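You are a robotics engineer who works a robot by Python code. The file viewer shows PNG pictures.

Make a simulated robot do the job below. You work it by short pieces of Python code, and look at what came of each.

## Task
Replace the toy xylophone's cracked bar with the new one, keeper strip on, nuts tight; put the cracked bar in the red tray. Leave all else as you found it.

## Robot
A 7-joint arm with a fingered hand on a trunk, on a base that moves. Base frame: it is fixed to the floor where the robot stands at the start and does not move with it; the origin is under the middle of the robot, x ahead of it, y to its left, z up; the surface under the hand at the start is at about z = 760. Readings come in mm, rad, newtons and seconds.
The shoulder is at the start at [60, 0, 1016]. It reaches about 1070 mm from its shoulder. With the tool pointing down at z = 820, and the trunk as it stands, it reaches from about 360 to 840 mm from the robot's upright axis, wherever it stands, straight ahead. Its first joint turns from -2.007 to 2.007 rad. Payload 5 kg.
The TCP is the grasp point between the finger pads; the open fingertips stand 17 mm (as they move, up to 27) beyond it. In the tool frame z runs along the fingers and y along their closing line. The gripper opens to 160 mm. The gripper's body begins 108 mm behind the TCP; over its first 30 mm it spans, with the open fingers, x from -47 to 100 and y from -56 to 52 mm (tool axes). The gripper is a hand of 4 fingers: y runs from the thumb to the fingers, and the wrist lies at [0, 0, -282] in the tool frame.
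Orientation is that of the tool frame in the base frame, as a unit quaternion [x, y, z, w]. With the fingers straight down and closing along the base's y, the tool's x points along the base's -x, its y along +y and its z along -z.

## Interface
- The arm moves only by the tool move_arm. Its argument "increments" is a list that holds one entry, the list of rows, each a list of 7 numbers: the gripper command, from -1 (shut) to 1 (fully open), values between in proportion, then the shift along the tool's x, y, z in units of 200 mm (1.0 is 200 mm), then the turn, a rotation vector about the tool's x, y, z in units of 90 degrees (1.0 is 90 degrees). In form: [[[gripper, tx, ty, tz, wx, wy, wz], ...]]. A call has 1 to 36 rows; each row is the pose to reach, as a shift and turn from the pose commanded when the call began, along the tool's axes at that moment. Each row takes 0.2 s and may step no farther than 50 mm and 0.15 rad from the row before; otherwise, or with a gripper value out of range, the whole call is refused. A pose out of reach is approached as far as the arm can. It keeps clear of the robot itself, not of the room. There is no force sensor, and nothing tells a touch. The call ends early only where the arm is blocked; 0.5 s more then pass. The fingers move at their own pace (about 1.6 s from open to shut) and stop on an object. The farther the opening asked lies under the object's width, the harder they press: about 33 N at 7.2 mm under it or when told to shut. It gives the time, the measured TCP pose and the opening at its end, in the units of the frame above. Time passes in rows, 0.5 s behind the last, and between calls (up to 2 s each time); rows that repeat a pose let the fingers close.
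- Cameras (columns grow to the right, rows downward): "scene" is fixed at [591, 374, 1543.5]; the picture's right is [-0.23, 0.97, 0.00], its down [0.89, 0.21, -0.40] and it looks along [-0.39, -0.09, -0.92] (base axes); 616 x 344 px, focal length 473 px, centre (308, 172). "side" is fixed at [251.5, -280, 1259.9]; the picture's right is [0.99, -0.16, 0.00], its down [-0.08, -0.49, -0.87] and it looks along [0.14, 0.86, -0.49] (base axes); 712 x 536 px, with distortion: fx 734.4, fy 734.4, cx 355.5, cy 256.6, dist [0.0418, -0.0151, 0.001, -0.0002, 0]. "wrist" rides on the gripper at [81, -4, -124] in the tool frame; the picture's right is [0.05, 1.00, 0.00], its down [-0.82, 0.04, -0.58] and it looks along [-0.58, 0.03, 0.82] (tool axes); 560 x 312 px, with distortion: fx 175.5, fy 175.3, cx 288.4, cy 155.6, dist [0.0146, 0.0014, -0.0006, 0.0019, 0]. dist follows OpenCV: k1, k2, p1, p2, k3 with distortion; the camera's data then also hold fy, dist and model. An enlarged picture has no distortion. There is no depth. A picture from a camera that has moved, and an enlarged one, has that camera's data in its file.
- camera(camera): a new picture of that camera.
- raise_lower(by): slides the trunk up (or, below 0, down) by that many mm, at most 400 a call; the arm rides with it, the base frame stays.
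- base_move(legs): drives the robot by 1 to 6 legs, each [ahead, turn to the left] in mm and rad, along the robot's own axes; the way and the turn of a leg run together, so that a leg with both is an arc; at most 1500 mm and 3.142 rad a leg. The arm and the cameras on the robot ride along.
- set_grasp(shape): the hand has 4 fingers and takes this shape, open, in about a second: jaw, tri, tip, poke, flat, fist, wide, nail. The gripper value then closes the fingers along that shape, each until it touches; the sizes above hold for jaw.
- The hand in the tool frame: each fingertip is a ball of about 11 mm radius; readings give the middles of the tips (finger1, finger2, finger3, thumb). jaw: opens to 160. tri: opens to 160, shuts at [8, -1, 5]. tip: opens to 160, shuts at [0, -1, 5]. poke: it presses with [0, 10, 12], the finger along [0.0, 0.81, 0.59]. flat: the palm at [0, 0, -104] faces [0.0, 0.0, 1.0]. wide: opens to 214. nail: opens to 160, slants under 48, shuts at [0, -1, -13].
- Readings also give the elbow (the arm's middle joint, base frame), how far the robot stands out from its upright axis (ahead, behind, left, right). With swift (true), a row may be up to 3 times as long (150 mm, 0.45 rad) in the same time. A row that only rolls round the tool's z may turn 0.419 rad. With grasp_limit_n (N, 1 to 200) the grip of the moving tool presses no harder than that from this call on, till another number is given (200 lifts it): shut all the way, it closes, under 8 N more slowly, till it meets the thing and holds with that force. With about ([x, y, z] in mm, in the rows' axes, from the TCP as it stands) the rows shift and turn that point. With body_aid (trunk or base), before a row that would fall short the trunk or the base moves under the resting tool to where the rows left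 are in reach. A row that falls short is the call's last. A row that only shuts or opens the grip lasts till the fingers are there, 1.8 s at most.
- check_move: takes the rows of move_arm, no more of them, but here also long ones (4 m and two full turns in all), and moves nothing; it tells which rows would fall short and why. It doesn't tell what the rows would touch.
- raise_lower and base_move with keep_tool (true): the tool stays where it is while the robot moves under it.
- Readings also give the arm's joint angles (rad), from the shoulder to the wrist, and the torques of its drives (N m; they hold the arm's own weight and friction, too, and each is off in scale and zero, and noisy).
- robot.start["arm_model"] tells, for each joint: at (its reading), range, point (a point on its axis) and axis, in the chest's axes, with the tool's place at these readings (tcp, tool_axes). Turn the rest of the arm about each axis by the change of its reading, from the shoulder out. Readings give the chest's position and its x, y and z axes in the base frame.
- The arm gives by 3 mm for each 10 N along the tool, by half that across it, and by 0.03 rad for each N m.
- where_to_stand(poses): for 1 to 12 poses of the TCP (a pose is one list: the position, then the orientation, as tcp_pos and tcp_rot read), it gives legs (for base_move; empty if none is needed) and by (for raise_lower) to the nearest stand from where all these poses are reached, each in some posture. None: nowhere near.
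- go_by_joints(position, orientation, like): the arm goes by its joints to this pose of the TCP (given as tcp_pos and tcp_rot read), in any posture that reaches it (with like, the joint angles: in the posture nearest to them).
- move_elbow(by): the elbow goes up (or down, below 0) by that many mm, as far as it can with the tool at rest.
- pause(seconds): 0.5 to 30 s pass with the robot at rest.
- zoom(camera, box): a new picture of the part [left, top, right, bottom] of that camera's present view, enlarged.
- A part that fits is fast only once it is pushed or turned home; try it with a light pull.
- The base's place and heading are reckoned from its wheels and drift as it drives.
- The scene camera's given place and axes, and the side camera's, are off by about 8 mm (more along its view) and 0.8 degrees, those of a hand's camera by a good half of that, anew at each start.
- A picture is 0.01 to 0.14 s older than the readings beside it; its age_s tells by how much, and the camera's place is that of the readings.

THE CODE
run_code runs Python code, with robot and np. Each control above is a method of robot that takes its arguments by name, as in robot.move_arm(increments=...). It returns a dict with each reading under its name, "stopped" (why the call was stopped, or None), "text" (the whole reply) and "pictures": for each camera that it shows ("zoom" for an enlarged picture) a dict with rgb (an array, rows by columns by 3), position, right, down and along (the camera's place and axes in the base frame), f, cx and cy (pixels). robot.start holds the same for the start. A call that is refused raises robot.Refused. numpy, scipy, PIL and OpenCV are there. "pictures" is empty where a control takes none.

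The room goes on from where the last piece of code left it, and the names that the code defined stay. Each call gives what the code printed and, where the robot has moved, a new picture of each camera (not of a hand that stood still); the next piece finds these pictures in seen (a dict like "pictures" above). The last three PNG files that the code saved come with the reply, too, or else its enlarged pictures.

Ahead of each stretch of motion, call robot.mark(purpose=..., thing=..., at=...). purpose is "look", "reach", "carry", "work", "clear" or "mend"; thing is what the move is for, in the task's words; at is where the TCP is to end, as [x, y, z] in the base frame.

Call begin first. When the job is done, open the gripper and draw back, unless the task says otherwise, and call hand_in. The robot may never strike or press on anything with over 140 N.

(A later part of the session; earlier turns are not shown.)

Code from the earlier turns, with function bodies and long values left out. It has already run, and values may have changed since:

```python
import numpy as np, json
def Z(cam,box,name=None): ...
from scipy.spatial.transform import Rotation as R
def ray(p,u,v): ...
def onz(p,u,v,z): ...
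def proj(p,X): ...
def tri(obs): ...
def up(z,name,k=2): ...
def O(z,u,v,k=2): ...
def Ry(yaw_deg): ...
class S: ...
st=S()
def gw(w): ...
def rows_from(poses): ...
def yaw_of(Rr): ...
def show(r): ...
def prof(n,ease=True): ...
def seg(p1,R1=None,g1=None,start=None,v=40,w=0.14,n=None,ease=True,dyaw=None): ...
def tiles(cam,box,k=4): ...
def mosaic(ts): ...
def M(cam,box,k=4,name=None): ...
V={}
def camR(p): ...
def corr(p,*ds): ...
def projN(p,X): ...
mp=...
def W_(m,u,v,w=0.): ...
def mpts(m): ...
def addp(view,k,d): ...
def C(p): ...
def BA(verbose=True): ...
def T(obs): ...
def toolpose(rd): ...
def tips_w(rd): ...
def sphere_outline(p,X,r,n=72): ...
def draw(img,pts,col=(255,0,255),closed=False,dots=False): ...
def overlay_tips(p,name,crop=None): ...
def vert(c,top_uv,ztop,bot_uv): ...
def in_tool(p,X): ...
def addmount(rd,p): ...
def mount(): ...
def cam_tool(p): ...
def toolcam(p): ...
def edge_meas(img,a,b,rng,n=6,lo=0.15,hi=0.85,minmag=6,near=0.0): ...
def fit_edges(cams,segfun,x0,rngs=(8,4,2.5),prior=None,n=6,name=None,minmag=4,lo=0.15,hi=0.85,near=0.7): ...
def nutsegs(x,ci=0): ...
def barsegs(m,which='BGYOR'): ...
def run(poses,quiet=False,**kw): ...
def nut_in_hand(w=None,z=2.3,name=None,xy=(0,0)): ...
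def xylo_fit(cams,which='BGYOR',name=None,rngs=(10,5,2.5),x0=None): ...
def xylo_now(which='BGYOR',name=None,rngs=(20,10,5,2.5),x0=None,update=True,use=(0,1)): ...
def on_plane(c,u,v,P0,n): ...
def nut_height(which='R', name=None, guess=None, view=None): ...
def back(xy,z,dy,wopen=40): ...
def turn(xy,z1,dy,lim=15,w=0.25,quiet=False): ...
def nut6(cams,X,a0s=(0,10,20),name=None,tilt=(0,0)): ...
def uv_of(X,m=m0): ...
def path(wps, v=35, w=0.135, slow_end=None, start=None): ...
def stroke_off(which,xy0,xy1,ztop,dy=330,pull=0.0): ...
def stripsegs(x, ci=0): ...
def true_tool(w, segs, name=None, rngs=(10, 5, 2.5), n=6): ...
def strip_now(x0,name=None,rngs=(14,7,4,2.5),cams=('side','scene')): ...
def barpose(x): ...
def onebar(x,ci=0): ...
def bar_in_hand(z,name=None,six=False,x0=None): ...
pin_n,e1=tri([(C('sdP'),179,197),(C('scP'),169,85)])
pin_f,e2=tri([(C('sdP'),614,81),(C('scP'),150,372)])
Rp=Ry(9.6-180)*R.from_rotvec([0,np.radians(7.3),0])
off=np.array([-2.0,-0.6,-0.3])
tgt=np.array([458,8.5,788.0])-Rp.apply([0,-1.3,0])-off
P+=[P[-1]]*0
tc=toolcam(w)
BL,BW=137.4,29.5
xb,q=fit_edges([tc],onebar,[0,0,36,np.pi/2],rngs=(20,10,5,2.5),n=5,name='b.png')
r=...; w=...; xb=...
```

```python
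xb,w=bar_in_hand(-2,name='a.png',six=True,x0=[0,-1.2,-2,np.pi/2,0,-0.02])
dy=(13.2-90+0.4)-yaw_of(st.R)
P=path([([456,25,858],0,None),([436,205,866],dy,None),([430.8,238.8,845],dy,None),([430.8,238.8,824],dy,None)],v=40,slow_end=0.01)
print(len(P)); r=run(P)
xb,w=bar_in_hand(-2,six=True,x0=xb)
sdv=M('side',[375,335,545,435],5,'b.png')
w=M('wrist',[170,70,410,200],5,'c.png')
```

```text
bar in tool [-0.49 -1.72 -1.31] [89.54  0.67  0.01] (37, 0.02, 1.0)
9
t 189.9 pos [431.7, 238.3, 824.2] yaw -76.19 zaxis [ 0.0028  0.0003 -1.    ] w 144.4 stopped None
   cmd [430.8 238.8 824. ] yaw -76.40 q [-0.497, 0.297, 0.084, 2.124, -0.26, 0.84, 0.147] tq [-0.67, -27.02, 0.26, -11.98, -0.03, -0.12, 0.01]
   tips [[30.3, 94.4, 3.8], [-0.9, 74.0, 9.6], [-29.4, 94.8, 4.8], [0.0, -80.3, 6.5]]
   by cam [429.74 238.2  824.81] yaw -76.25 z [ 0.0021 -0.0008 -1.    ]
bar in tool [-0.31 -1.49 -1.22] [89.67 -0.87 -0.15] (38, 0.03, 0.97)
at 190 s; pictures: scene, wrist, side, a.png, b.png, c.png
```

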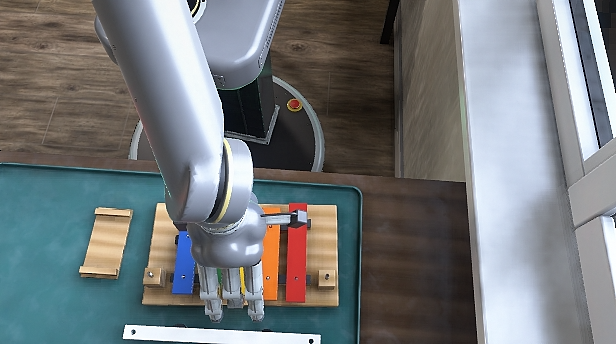

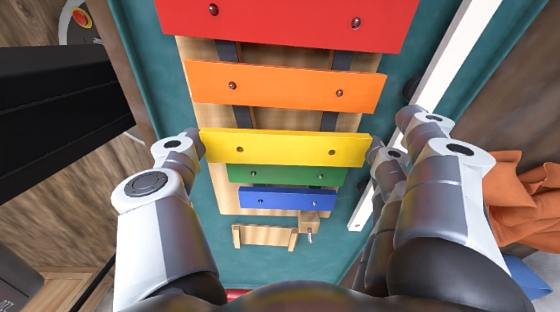

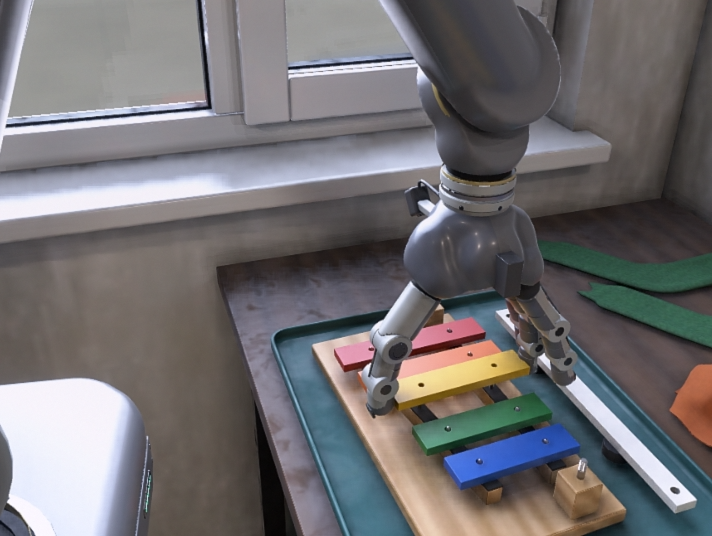

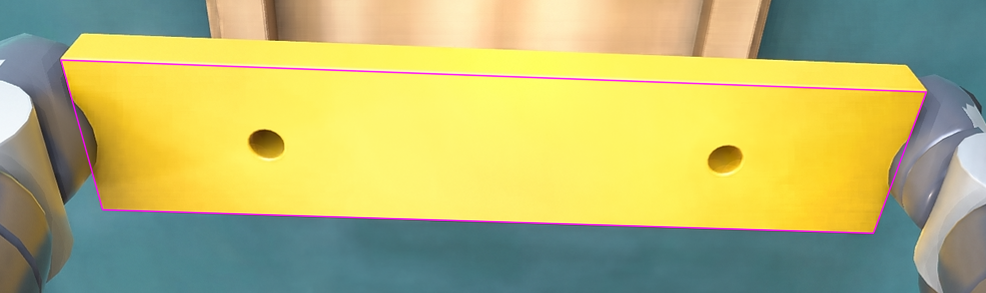

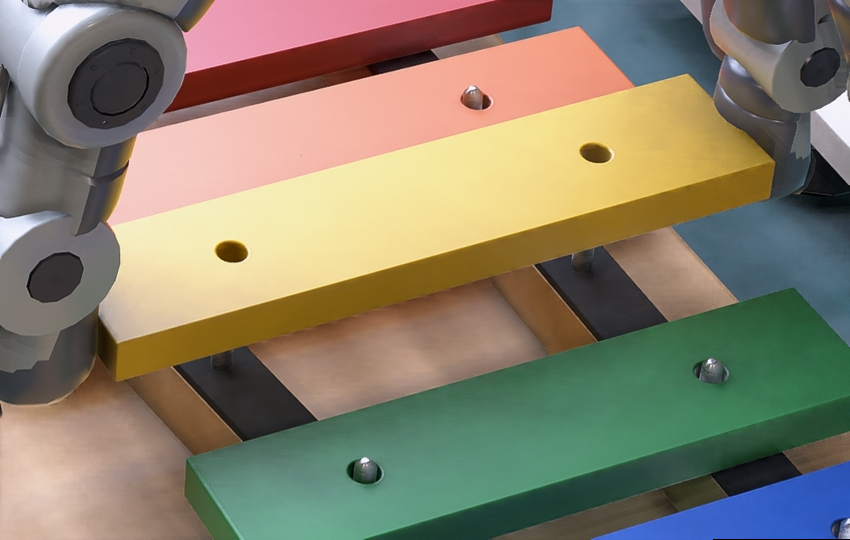

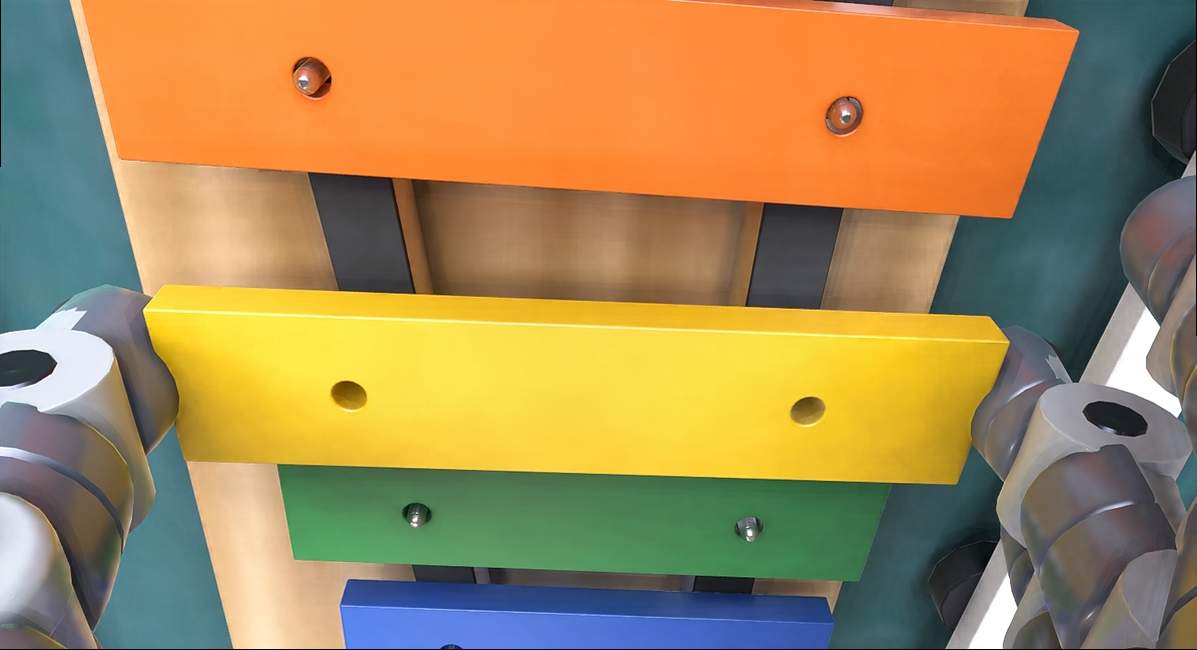

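```python
def barL(L,x):
    global BL,BW
    o=(BL,BW); BL,BW=L,29.35; sg=onebar([x[0],x[1],mp['z'],x[2]]); BL,BW=o; return sg
def fit_others(cams):
    out={}
    for i,n in enumerate('BGYOR'):
        if n=='Y': continue
        L=mp['L']+(i-2)*mp['dL']; c0=W_(mp,0,(i-2)*mp['pitch'])
        x,q=fit_edges(cams,lambda x,ci:barL(L,x),[c0[0],c0[1],mp['yaw']],rngs=(8,4,2.5),n=5); out[n]=barL(L,x); print(n,uv_of(x,mp),round(np.degrees(x[2]),2),q)
    return out
OB=fit_others([C('sdAll'),C('scAll')])
wbig=M('wrist',[150,0,420,215],4)
tp,Rt=true_tool(wbig,sum(OB.values(),[]))
def base_cam(w,tp,Rt):
    tc=toolcam(w); q=dict(tc); q.update(position=tp+Rt.apply(tc['position']),right=Rt.apply(tc['right']),down=Rt.apply(tc['down']),along=Rt.apply(tc['along'])); return q
cw=base_cam(w,tp,Rt); cs_=C(sdv)
hn,e1=tri([(cs_,232,252),(cw,349,396)]); hf,e2=tri([(cs_,597,153),(cw,808,412)])
print('holes',hn,e1,hf,e2); print('pins ',pin_n,pin_f)
x,q=fit_edges([cs_,cw],onebar,[*((hn+hf)/2),np.radians(13.5),0,0],rngs=(8,4,2.5),n=5,name='a.png'); print(x[:3],np.degrees(x[3:]),q)
for nm,(a,b) in dict(On=((303,81),None),Of=((846,117),(473,88)),Gn=((415,521),(365,459)),Gf=((750,534),(711,360))).items():
    print(nm,onz(cw,*a,809.5).round(1), None if b is None else onz(cs_,*b,809.5).round(1))
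```

```text
B [  0.7 -87.3] 13.38 (64, 0.27, 0.92)
G [ -1.9 -43.7] 13.41 (64, 0.43, 0.94)
O [-2.3 43.7] 12.94 (80, 0.32, 0.84)
R [ 1.6 87.4] 12.81 (65, 0.25, 0.97)
true tool [431.58 238.02 823.98] yaw -76.20 z [-0.0014 -0.0063 -1.    ] minus cmd [ 0.78 -0.78 -0.02] 0.20 (126, 0.14, 0.81)
holes [392.6 227.9 825.6] [0.0, 0.0] [467.5 246.8 825.5] [0.0, 0.0]
pins  [392.4 229.9 809.4] [467.3 247.4 809.6]
[429.85651257 237.39205489 825.52020024] [14.09679311  0.13216358  0.05839756] (73, 0.28, 0.88)
On [376.1 271.2 809.5] None
Of [457.2 290.3 809.5] [457.3 290.2 809.5]
Gn [408.3 189.1 809.5] [408.2 188.6 809.5]
Gf [477.  205.6 809.5] [477.2 205.  809.5]
at 190 s; pictures: a.png
```

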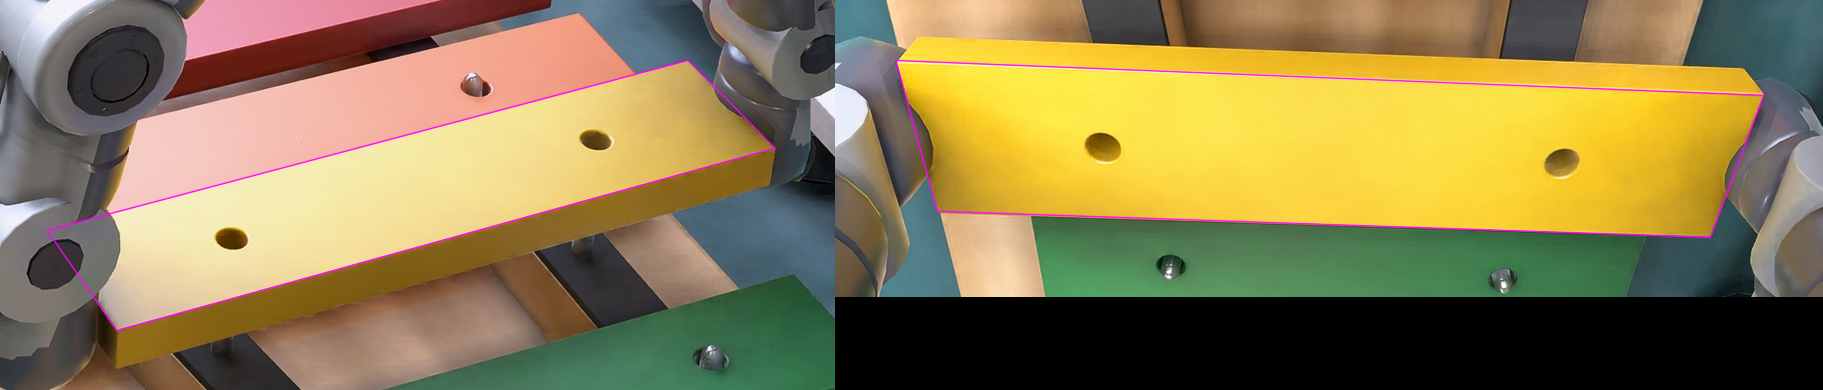

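```python
PN=np.array([392.25,229.7]); PF=np.array([467.3,247.4])
def bar_vs_pins(xg,name=None):
    sdv=M('side',[375,335,545,435],5); wbig=M('wrist',[150,0,420,215],4); w=M('wrist',[170,95,410,200],5)
    tp,Rt=true_tool(wbig,sum(OB.values(),[])); cw=base_cam(w,tp,Rt)
    x,q=fit_edges([C(sdv),cw],onebar,xg,rngs=(10,5,2.5),n=5,name=name); p,Rm=barpose(x)
    hn,hf=p+Rm.apply([-38.6+0.2,0,0]),p+Rm.apply([38.6+0.2,0,0])
    print('bar',x[:3].round(2),np.degrees(x[3:]).round(2),q,'pin minus hole',(PN-hn[:2]).round(2),(PF-hf[:2]).round(2)); return x,sdv,w
r=run(seg(st.p+[-0.3,1.2,-6],dyaw=-0.9,n=2),quiet=True)
xg=x+[-0.3,1.2,-6,np.radians(-0.9),0,0]
xg,sdv,w=bar_vs_pins(xg,'a.png')
```

```text
true tool [430.41 239.63 817.87] yaw -76.96 z [ 0.0021 -0.01   -0.9999] minus cmd [-0.09 -0.37 -0.13] 0.34 (126, 0.37, 0.85)
bar [428.83 238.89 819.42] [13.41  0.16  0.1 ] (74, 0.11, 0.96) pin minus hole [ 0.77 -0.28] [ 0.73 -0.49]
at 191 s; pictures: scene, wrist, side, a.png
```

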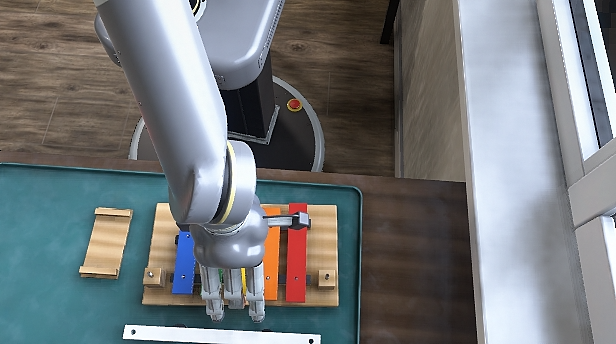

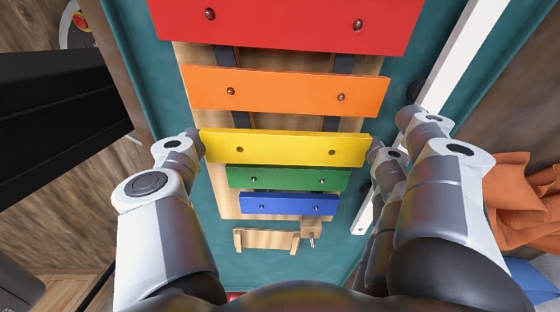

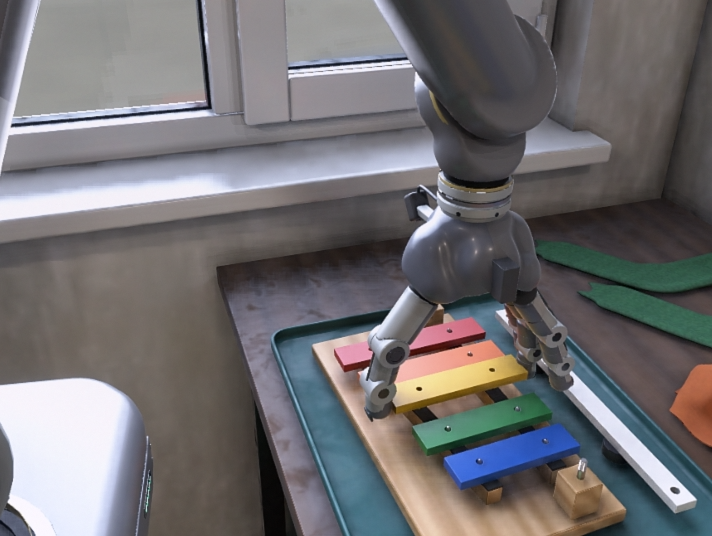

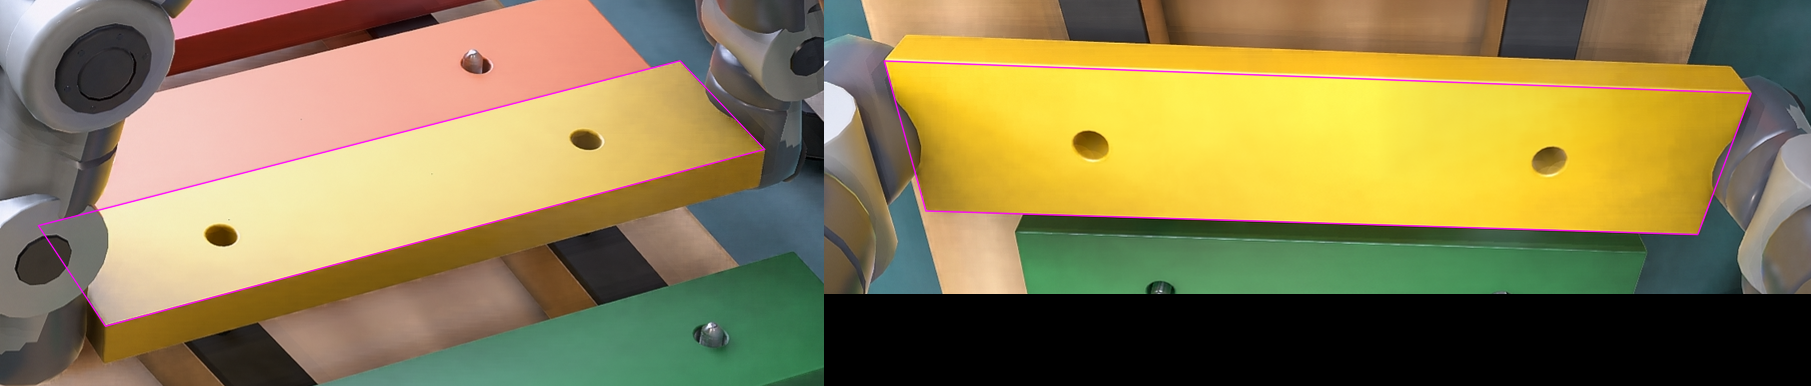

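```python
P=seg(st.p+[0.6,-0.3,-1.5],n=1); P+=seg(st.p+[0.6,-0.3,-12.6],start=P[-1],v=2.5,ease=False)
r=run(P)
xg,sdv,w=bar_vs_pins(xg+[0.6,-0.3,-12.6,0,0,0],'a.png')
```

```text
t 192.2 pos [430.7, 239.2, 805.4] yaw -77.18 zaxis [ 0.0003 -0.0028 -1.    ] w 144.2 stopped None
   cmd [431.1 239.7 805.4] yaw -77.30 q [-0.538, 0.333, 0.044, 2.129, -0.23, 0.789, 0.169] tq [-0.51, -28.13, 0.07, -11.45, 0.07, -0.22, -0.02]
   tips [[30.3, 94.4, 3.8], [-0.9, 74.0, 9.6], [-29.4, 94.8, 4.8], [0.0, -80.3, 6.5]]
   by cam [430.77 239.4  805.87] yaw -77.24 z [ 0.0004 -0.0008 -1.    ]
true tool [431.58 239.93 804.84] yaw -77.02 z [ 0.0006 -0.0105 -0.9999] minus cmd [ 0.48  0.23 -0.56] 0.28 (120, 0.26, 0.75)
bar [429.82 239.18 806.59] [13.24 -0.2  -0.15] (73, 0.29, 0.81) pin minus hole [-0.19 -0.69] [-0.28 -0.67]
at 192 s; pictures: scene, wrist, side, a.png
```

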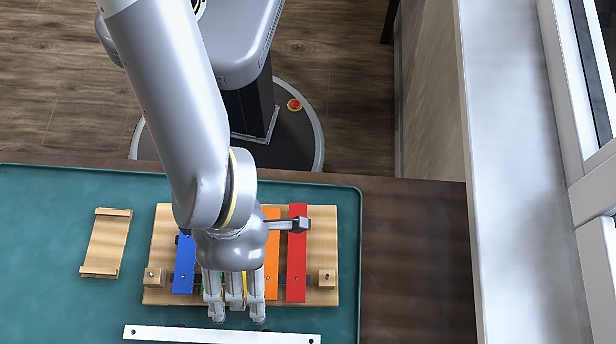

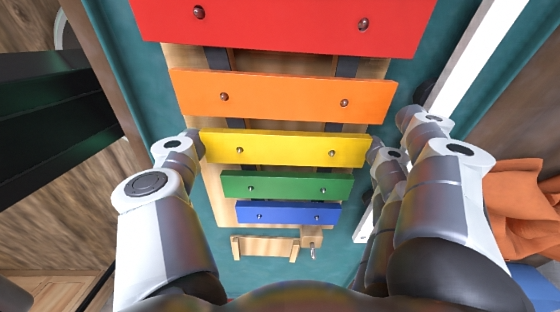

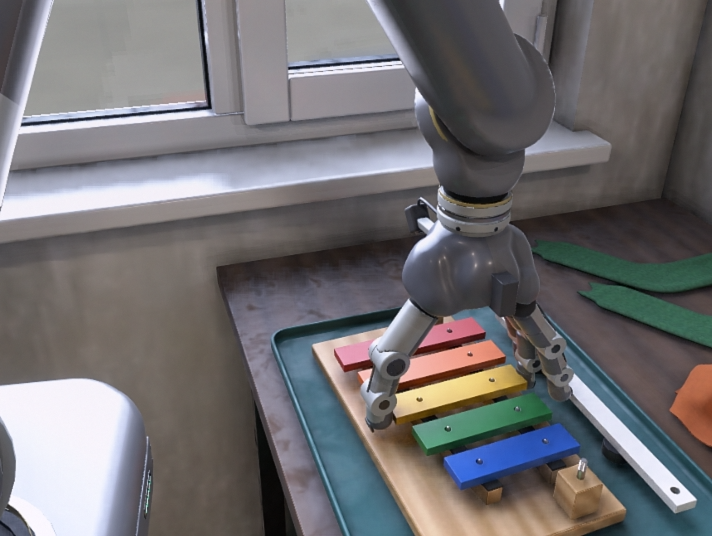

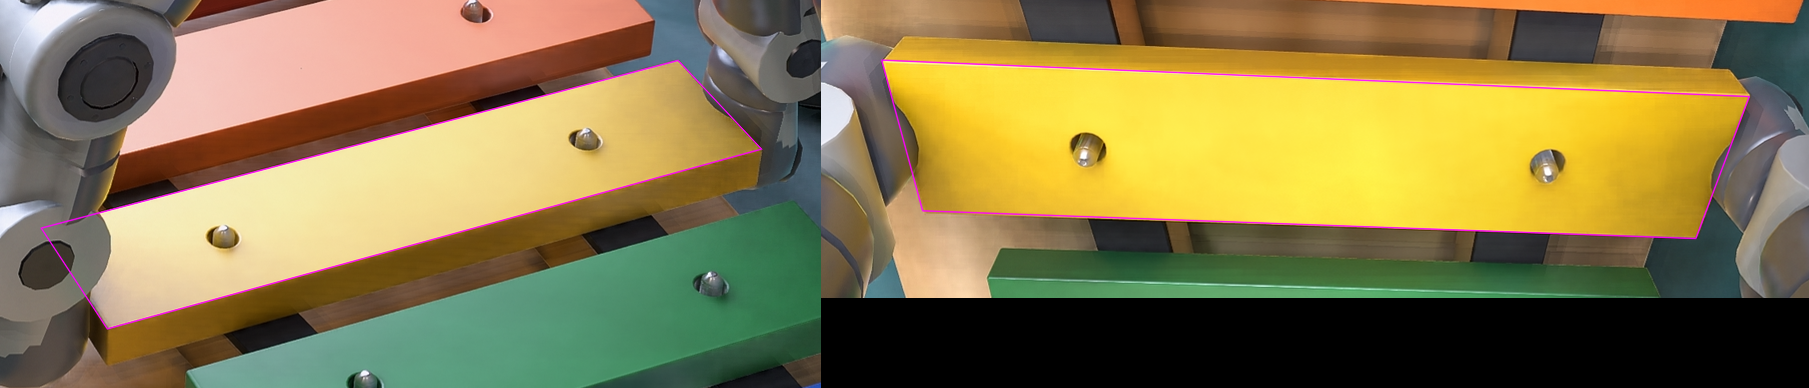

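```python
robot.mark(purpose='clear',thing='new bar',at=[470,241,865])
r=run([(gw(157),st.p,st.R)],quiet=True); print(r['gripper_width'],r['fingertips'])
r=run(path([([431,239.7,842],0,None),([470,241,866],-1,None)],v=25),quiet=True)
robot.mark(purpose='reach',thing='keeper strip',at=[556,244,794])
r=robot.set_grasp(shape='jaw'); st.g=1.0
dy=10.9-90-yaw_of(st.R)
P=path([([535,243.5,866],dy,gw(50)),([556.6,244.1,850],dy,gw(33)),([556.6,244.1,822],dy,gw(32))],v=22)
print(len(P)); r=run(P)
x1,cs=strip_now(np.r_[556.3,244.1,788.6,np.radians(10.9)])
w=M('wrist',[200,0,380,260],4,'a.png'); tc=toolcam(w)
xs_t,q=fit_edges([C(w)],stripsegs,x1[:4],rngs=(10,5,2.5),n=4,prior=[3,3,1,.02]); print(xs_t,q)
tp,Rt=true_tool(w,stripsegs(x1)+sum(OB.values(),[]))
sdv=M('side',[480,330,680,480],4,'b.png')
```

```text
157.5 [[29.9, 121.3, -11.7], [0.2, 87.9, 7.4], [-30.0, 121.7, -12.0], [-0.7, -91.2, 5.0]]
7
t 197.7 pos [556.2, 244.5, 821.1] yaw -78.80 zaxis [-0.0056 -0.0006 -1.    ] w 60.5 stopped None
   cmd [556.6 244.1 822. ] yaw -79.10 q [-0.442, 0.532, 0.017, 1.749, -0.279, 1.011, -0.002] tq [-1.09, -36.59, -0.14, -12.96, 0.12, -0.05, -0.02]
   tips [[30.0, 34.3, 7.1], [-0.2, 33.2, 6.8], [-30.4, 33.6, 6.1], [-0.2, -49.8, 4.2]]
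   by cam [556.14 242.72 820.36] yaw -78.90 z [-0.0048 -0.0007 -1.    ]
strip [556.34 244.29 788.52] [10.95  0.04 -0.36] (89, 0.02, 0.99)
[555.50162948 242.95077302 788.95979692   0.18808376] (70, 0.02, 1.0)
true tool [556.81 244.93 820.92] yaw -78.70 z [-0.0038  0.0016 -1.    ] minus cmd [ 0.21  0.83 -1.08] 0.40 (121, 0.22, 1.0)
at 198 s; pictures: scene, wrist, side, a.png, b.png
```

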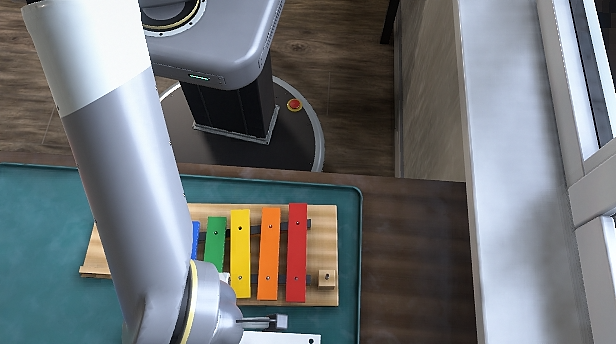

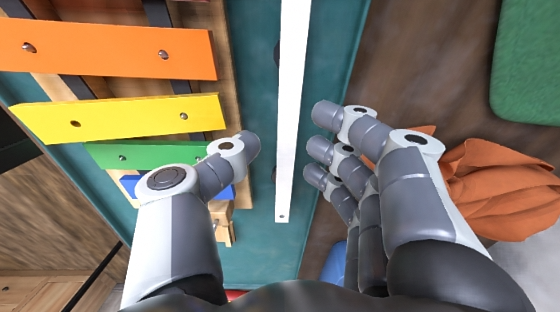

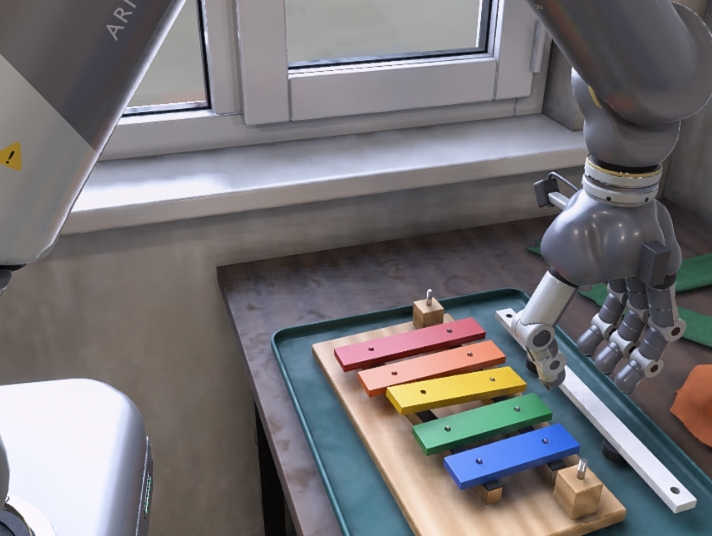

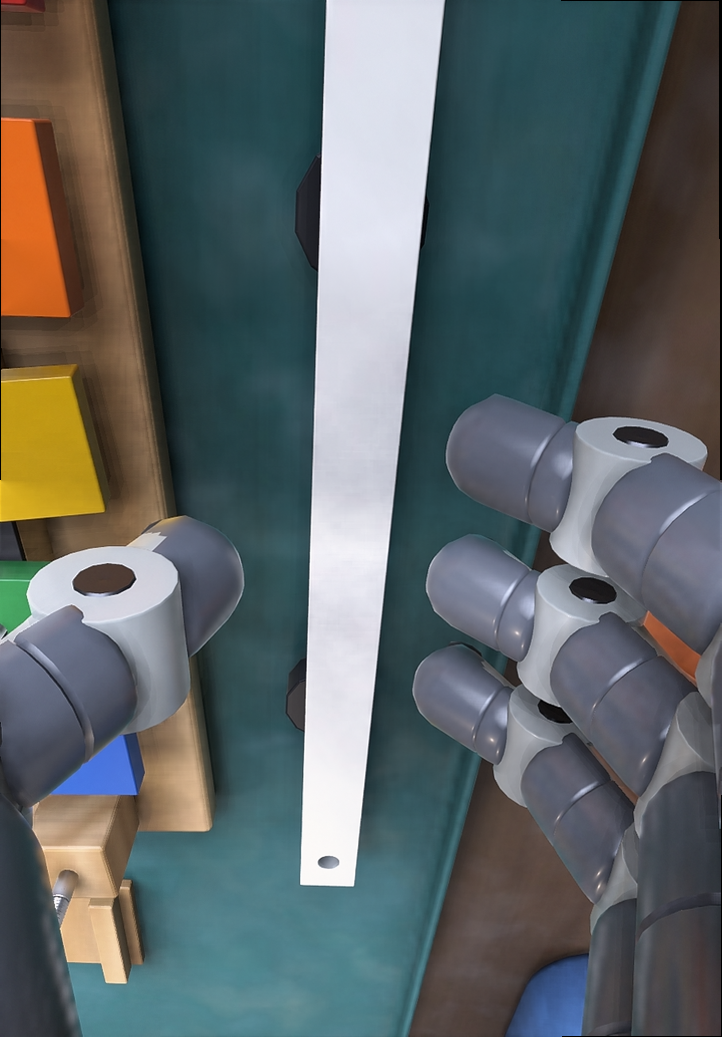

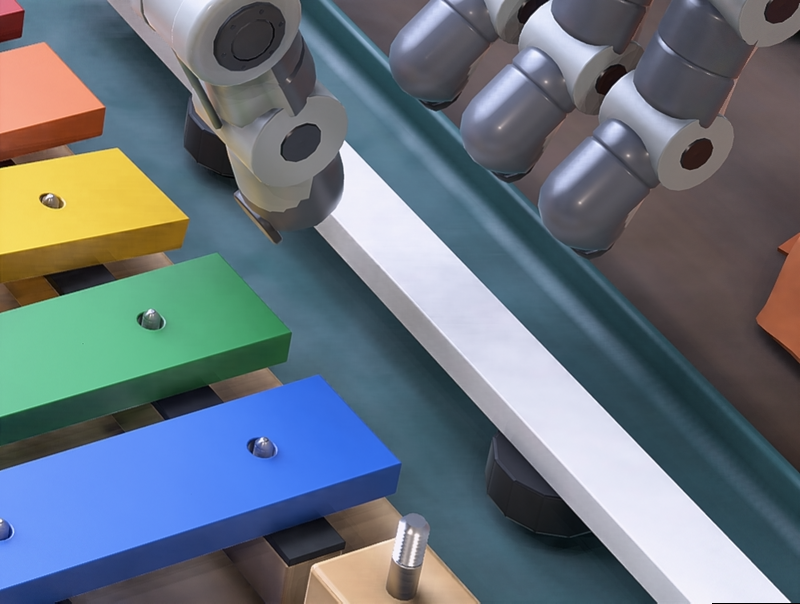

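```python
sdv=M('side',[370,345,560,440],5,'a.png'); scv=M('scene',[200,195,290,305],6,'b.png'); wv=M('wrist',[0,60,260,180],4,'c.png')
x,q=fit_edges([C(sdv),C(scv)],onebar,[429.5,238,809,np.radians(15),0,0.06],rngs=(16,10,5,2.5),n=5); print(x[:3],np.degrees(x[3:]),q)
p,Rm=barpose(x); print('holes',p+Rm.apply([-38.4,0,0]),p+Rm.apply([38.8,0,0]),'pins',PN,PF)
```

```text
[429.41614047 236.31036345 810.6801694 ] [17.11032971  0.59287706  4.62702057] (51, 0.49, 0.82)
holes [392.84005036 225.03409209 813.77780347] [466.37323152 247.70409596 807.5502683 ] pins [392.25 229.7 ] [467.3 247.4]
at 198 s; pictures: a.png, b.png, c.png
```

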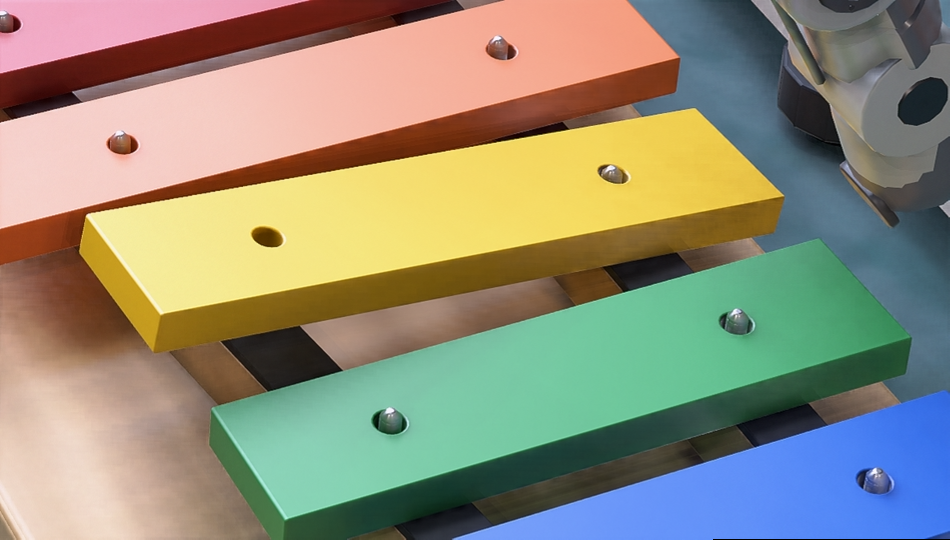

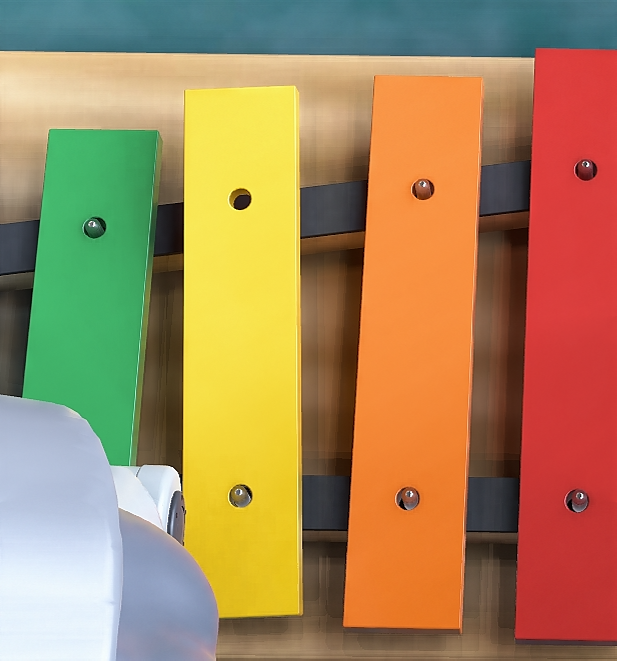

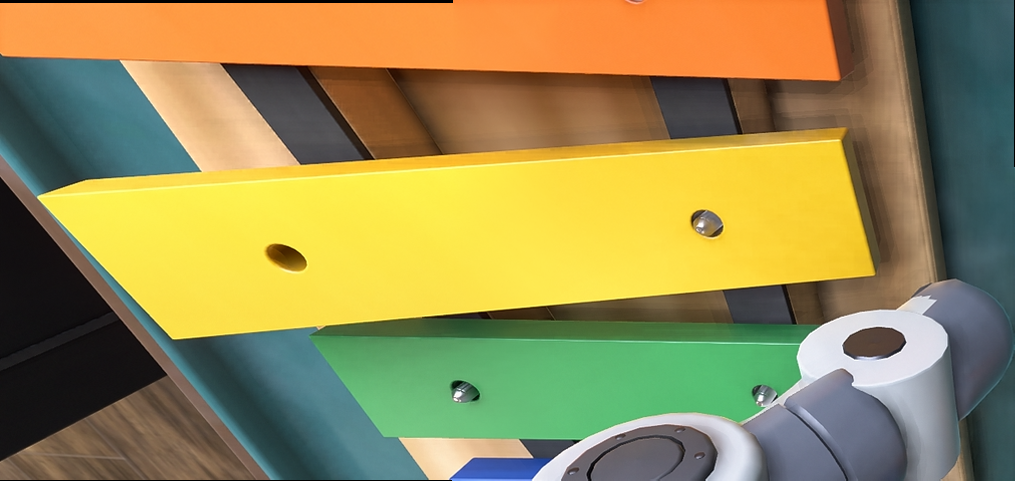

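```python
cw=base_cam(wv,tp,Rt)
hn,e1=tri([(C(sdv),267,236),(C(scv),240,199),(cw,286,257)]); hf,e2=tri([(C(sdv),614,175),(C(scv),241,496),(cw,707,223)]); print(hn,e1,hf,e2)
d=hf-hn
x,q=fit_edges([C(sdv),C(scv),cw],onebar,[*((hn+hf)/2),np.arctan2(d[1],d[0]),0,np.arcsin(-d[2]/77)],rngs=(6,4,2.5),n=5,name='a.png'); print(x[:3],np.degrees(x[3:]),q); xbad=x
p,Rm=barpose(x); hb=p+Rm.apply([-38.4,0,-8.5]); print('near hole bottom',hb,'pin',PN,'pin-hole in toy frame',uv_of(np.r_[PN,0],mp)-uv_of(hb,mp))
E=p+Rm.apply([-58,-14.8,0]); print('edge point',E,uv_of(E,mp))
OB=fit_others([C(M('side',[325,305,590,505],4)),C(M('scene',[160,195,320,312],5))])
```

```text
[394.4 226.4 818.7] [0.0, 0.2, 0.2] [467.8 247.7 807.6] [0.1, 0.1, 0.2]
[431.18864596 236.96851317 813.18608498] [16.28579131  0.45297675  8.17338645] (117, 0.25, 0.9)
near hole bottom [393.5311951  226.01409138 810.23192884] pin [392.25 229.7 ] pin-hole in toy frame [-0.4  3.9]
edge point [380.23277764 206.62947956 821.31520082] [-55.9 -19. ]
B [  0.7 -87.3] 13.41 (46, 0.25, 0.93)
G [ -0.2 -43.7] 13.25 (54, 0.25, 0.91)
O [-2.3 43.7] 12.93 (80, 0.45, 0.89)
R [ 1.6 87.4] 12.83 (65, 0.25, 0.97)
at 198 s; pictures: a.png
```

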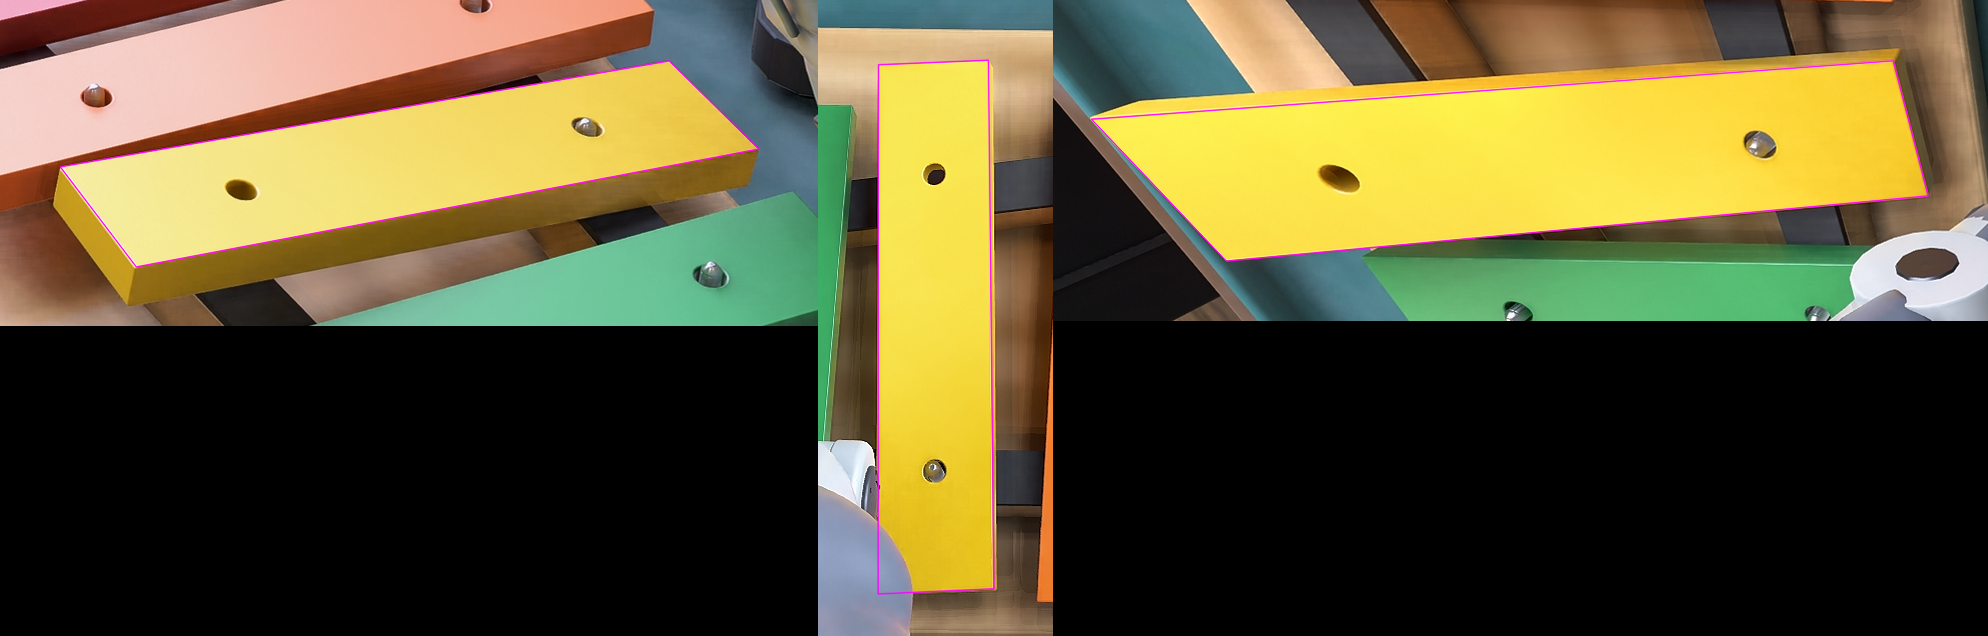

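```python
A=W_(mp,-83.5,-67)[:2]
robot.mark(purpose='mend',thing='new bar',at=[*W_(mp,-83.5,-55.5)[:2].round(),827])
dy=np.degrees(mp['yaw'])-90-yaw_of(st.R)
P=path([([554,243.5,858],0,None),([*(A+[25,10]),866],dy,None),([*A,850],dy,None),([*A,828],dy,None)],v=38,slow_end=0.01)
print(len(P)); r=run(P)
w=M('wrist',[230,0,500,220],4,'a.png')
tp,Rt=true_tool(w,sum(OB.values(),[])+onebar(xbad))
F=tp+Rt.apply(np.array(r['fingertips'])); print([(uv_of(f,mp).tolist(),round(f[2],1)) for f in F])
```

```text
9
t 200.4 pos [364.9, 154.0, 828.8] yaw -76.51 zaxis [-0.004  -0.0019 -1.    ] w 32.4 stopped None
   cmd [364.8 153.5 828. ] yaw -76.30 q [-0.431, 0.08, 0.038, 2.405, -0.204, 0.764, 0.04] tq [-0.42, -18.68, -0.31, -11.13, 0.09, -0.1, -0.02]
   tips [[29.9, 25.5, 5.9], [0.2, 27.7, 7.1], [-30.8, 25.6, 6.1], [0.5, -29.0, 4.3]]
   by cam [363.66 153.36 830.05] yaw -76.55 z [-0.0026 -0.0026 -1.    ]
true tool [365.79 153.09 828.71] yaw -76.35 z [-0.0049 -0.004  -1.    ] minus cmd [ 1.02 -0.41  0.71] -0.05 (100, 0.24, 0.8)
[([-57.1, -37.8], 822.6), ([-54.9, -67.5], 821.4), ([-57.1, -98.5], 822.5), ([-111.6, -67.1], 824.6)]
at 200 s; pictures: scene, wrist, side, a.png
```

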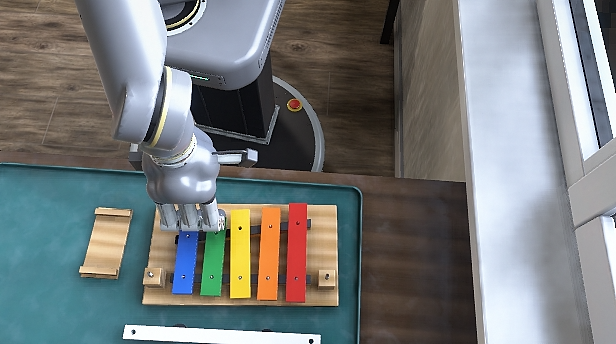

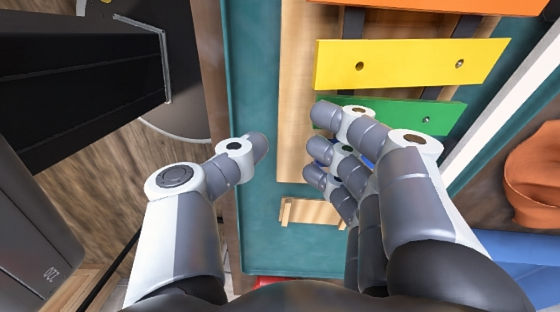

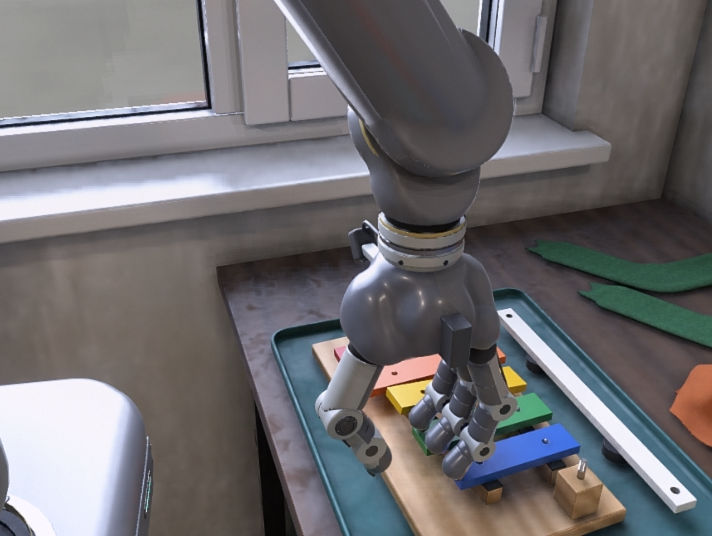

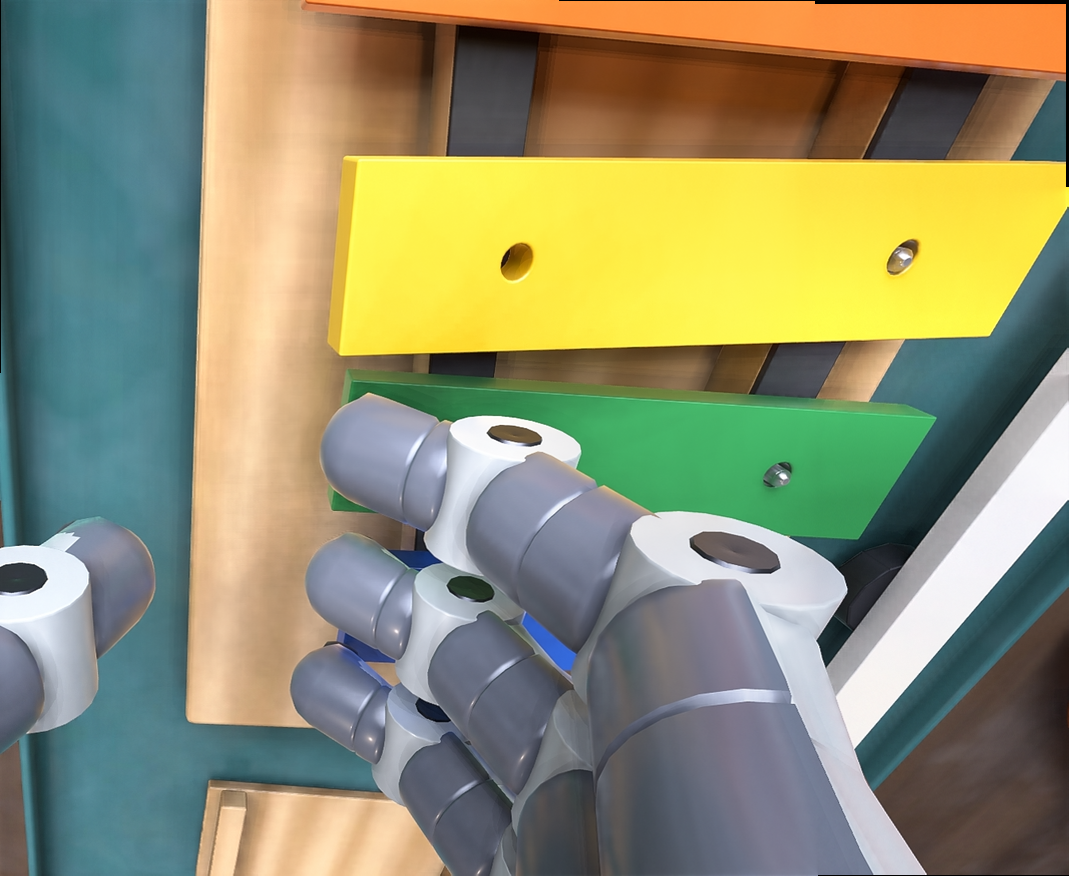

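```python
ev=np.array([-np.sin(mp['yaw']),np.cos(mp['yaw']),0])
P=seg(st.p+ev*6+[0,0,-1.5],v=4,ease=False); P+=seg(st.p+ev*12+[0,0,-1.5],start=P[-1],v=1.5,ease=False)
r=run(P)
w=M('wrist',[280,0,520,150],4,'a.png')
scv=M('scene',[200,195,290,305],6,'b.png')
```

```text
t 202.0 pos [361.2, 165.0, 826.1] yaw -76.51 zaxis [-0.0028 -0.0003 -1.    ] w 32.4 stopped None
   cmd [361.9 165.2 826.5] yaw -76.30 q [-0.45, 0.093, 0.054, 2.4, -0.206, 0.757, 0.079] tq [-0.87, -18.57, 0.0, -11.5, 0.02, -0.18, 0.0]
   tips [[29.9, 25.5, 5.9], [0.2, 27.7, 7.1], [-30.8, 25.6, 6.1], [0.5, -29.0, 4.3]]
   by cam [361.22 164.88 826.7 ] yaw -76.58 z [ 0.0006 -0.0024 -1.    ]
at 202 s; pictures: scene, wrist, side, a.png, b.png
```

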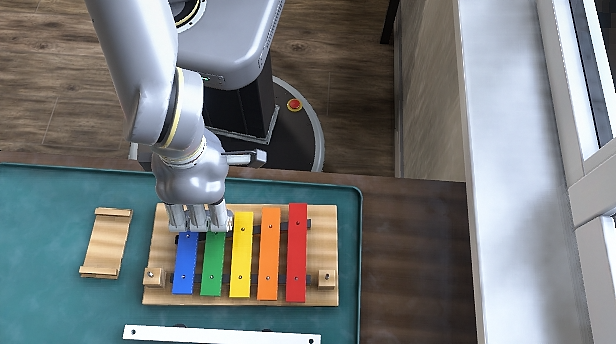

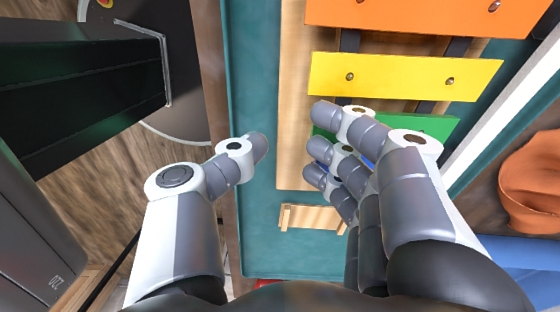

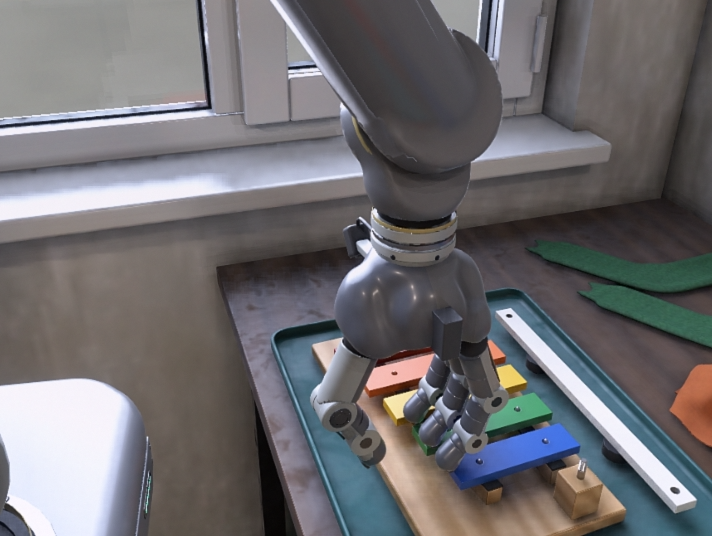

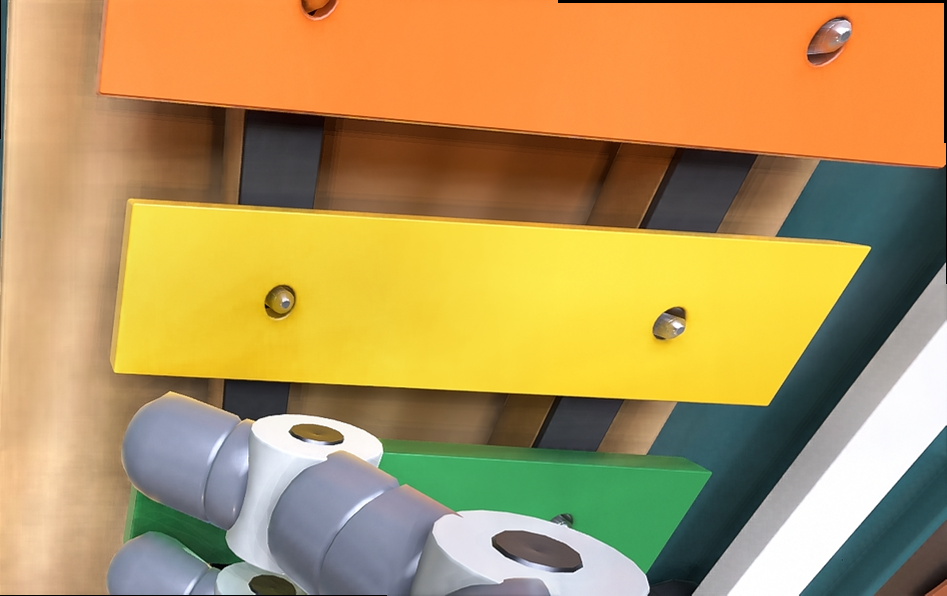

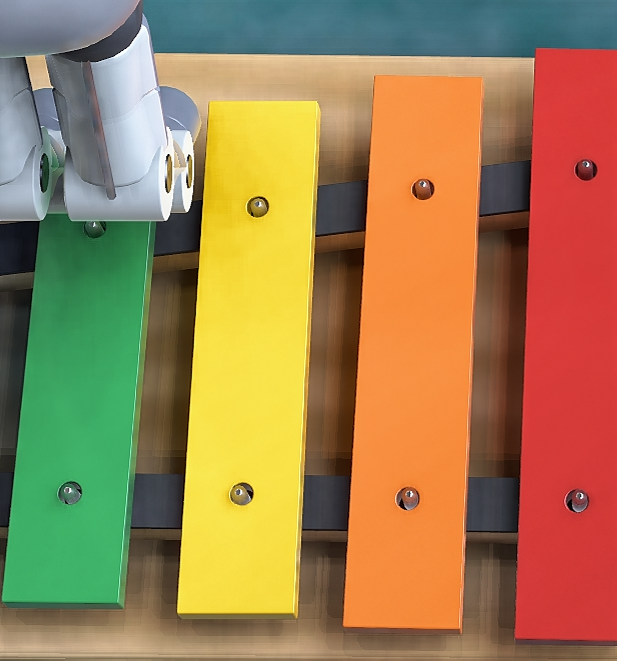

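```python
robot.mark(purpose='reach',thing='keeper strip',at=[556,244,794])
dy=10.95-90-0.3-yaw_of(st.R)
P=path([([363,164,858],0,gw(28)),([400,181,868],dy*0.3,None),([540,238,864],dy,None),([556.4,243.6,845],dy,None),([556.4,243.6,812],dy,None)],v=40,slow_end=0.01)
print(len(P)); r=run(P)
w=M('wrist',[100,0,380,260],4,'a.png')
tp,Rt=true_tool(w,stripsegs(x1)+sum(OB.values(),[]))
sdv=M('side',[370,335,600,445],4,'b.png'); scv=M('scene',[200,195,290,305],6)
x,q=fit_edges([C(sdv),C(scv)],onebar,[429.8,238.6,806.6,np.radians(13.2),0,0],rngs=(8,4,2.5),n=5); print('yellow',x[:3],np.degrees(x[3:]),q); xY=x
print('strip in tool',Rt.inv().apply(x1[:3]-tp), np.degrees(x1[3])-90-yaw_of(Rt))
```

```text
9
t 204.1 pos [557.6, 244.3, 813.1] yaw -79.45 zaxis [ 0.0015 -0.0013 -1.    ] w 27.8 stopped None
   cmd [556.4 243.6 812. ] yaw -79.35 q [-0.429, 0.545, 0.037, 1.758, -0.291, 0.981, 0.035] tq [-0.5, -37.16, 0.39, -12.89, 0.13, -0.07, -0.03]
   tips [[30.4, 25.4, 5.6], [-0.1, 24.0, 7.9], [-30.2, 24.3, 6.5], [0.1, -26.3, 3.5]]
   by cam [556.76 242.93 812.3 ] yaw -79.44 z [ 0.0019 -0.0034 -1.    ]
true tool [557.66 244.04 812.03] yaw -79.34 z [-0.0028 -0.002  -1.    ] minus cmd [1.26 0.44 0.03] 0.01 (174, 0.23, 0.9)
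yellow [429.59319062 238.34001649 806.66064066] [13.88987007  0.12596787 -0.13061032] (77, 0.24, 0.96)
strip in tool [ 0.5165382  -1.1725968  23.51074455] 0.29067439571490183
at 204 s; pictures: scene, wrist, side, a.png, b.png
```

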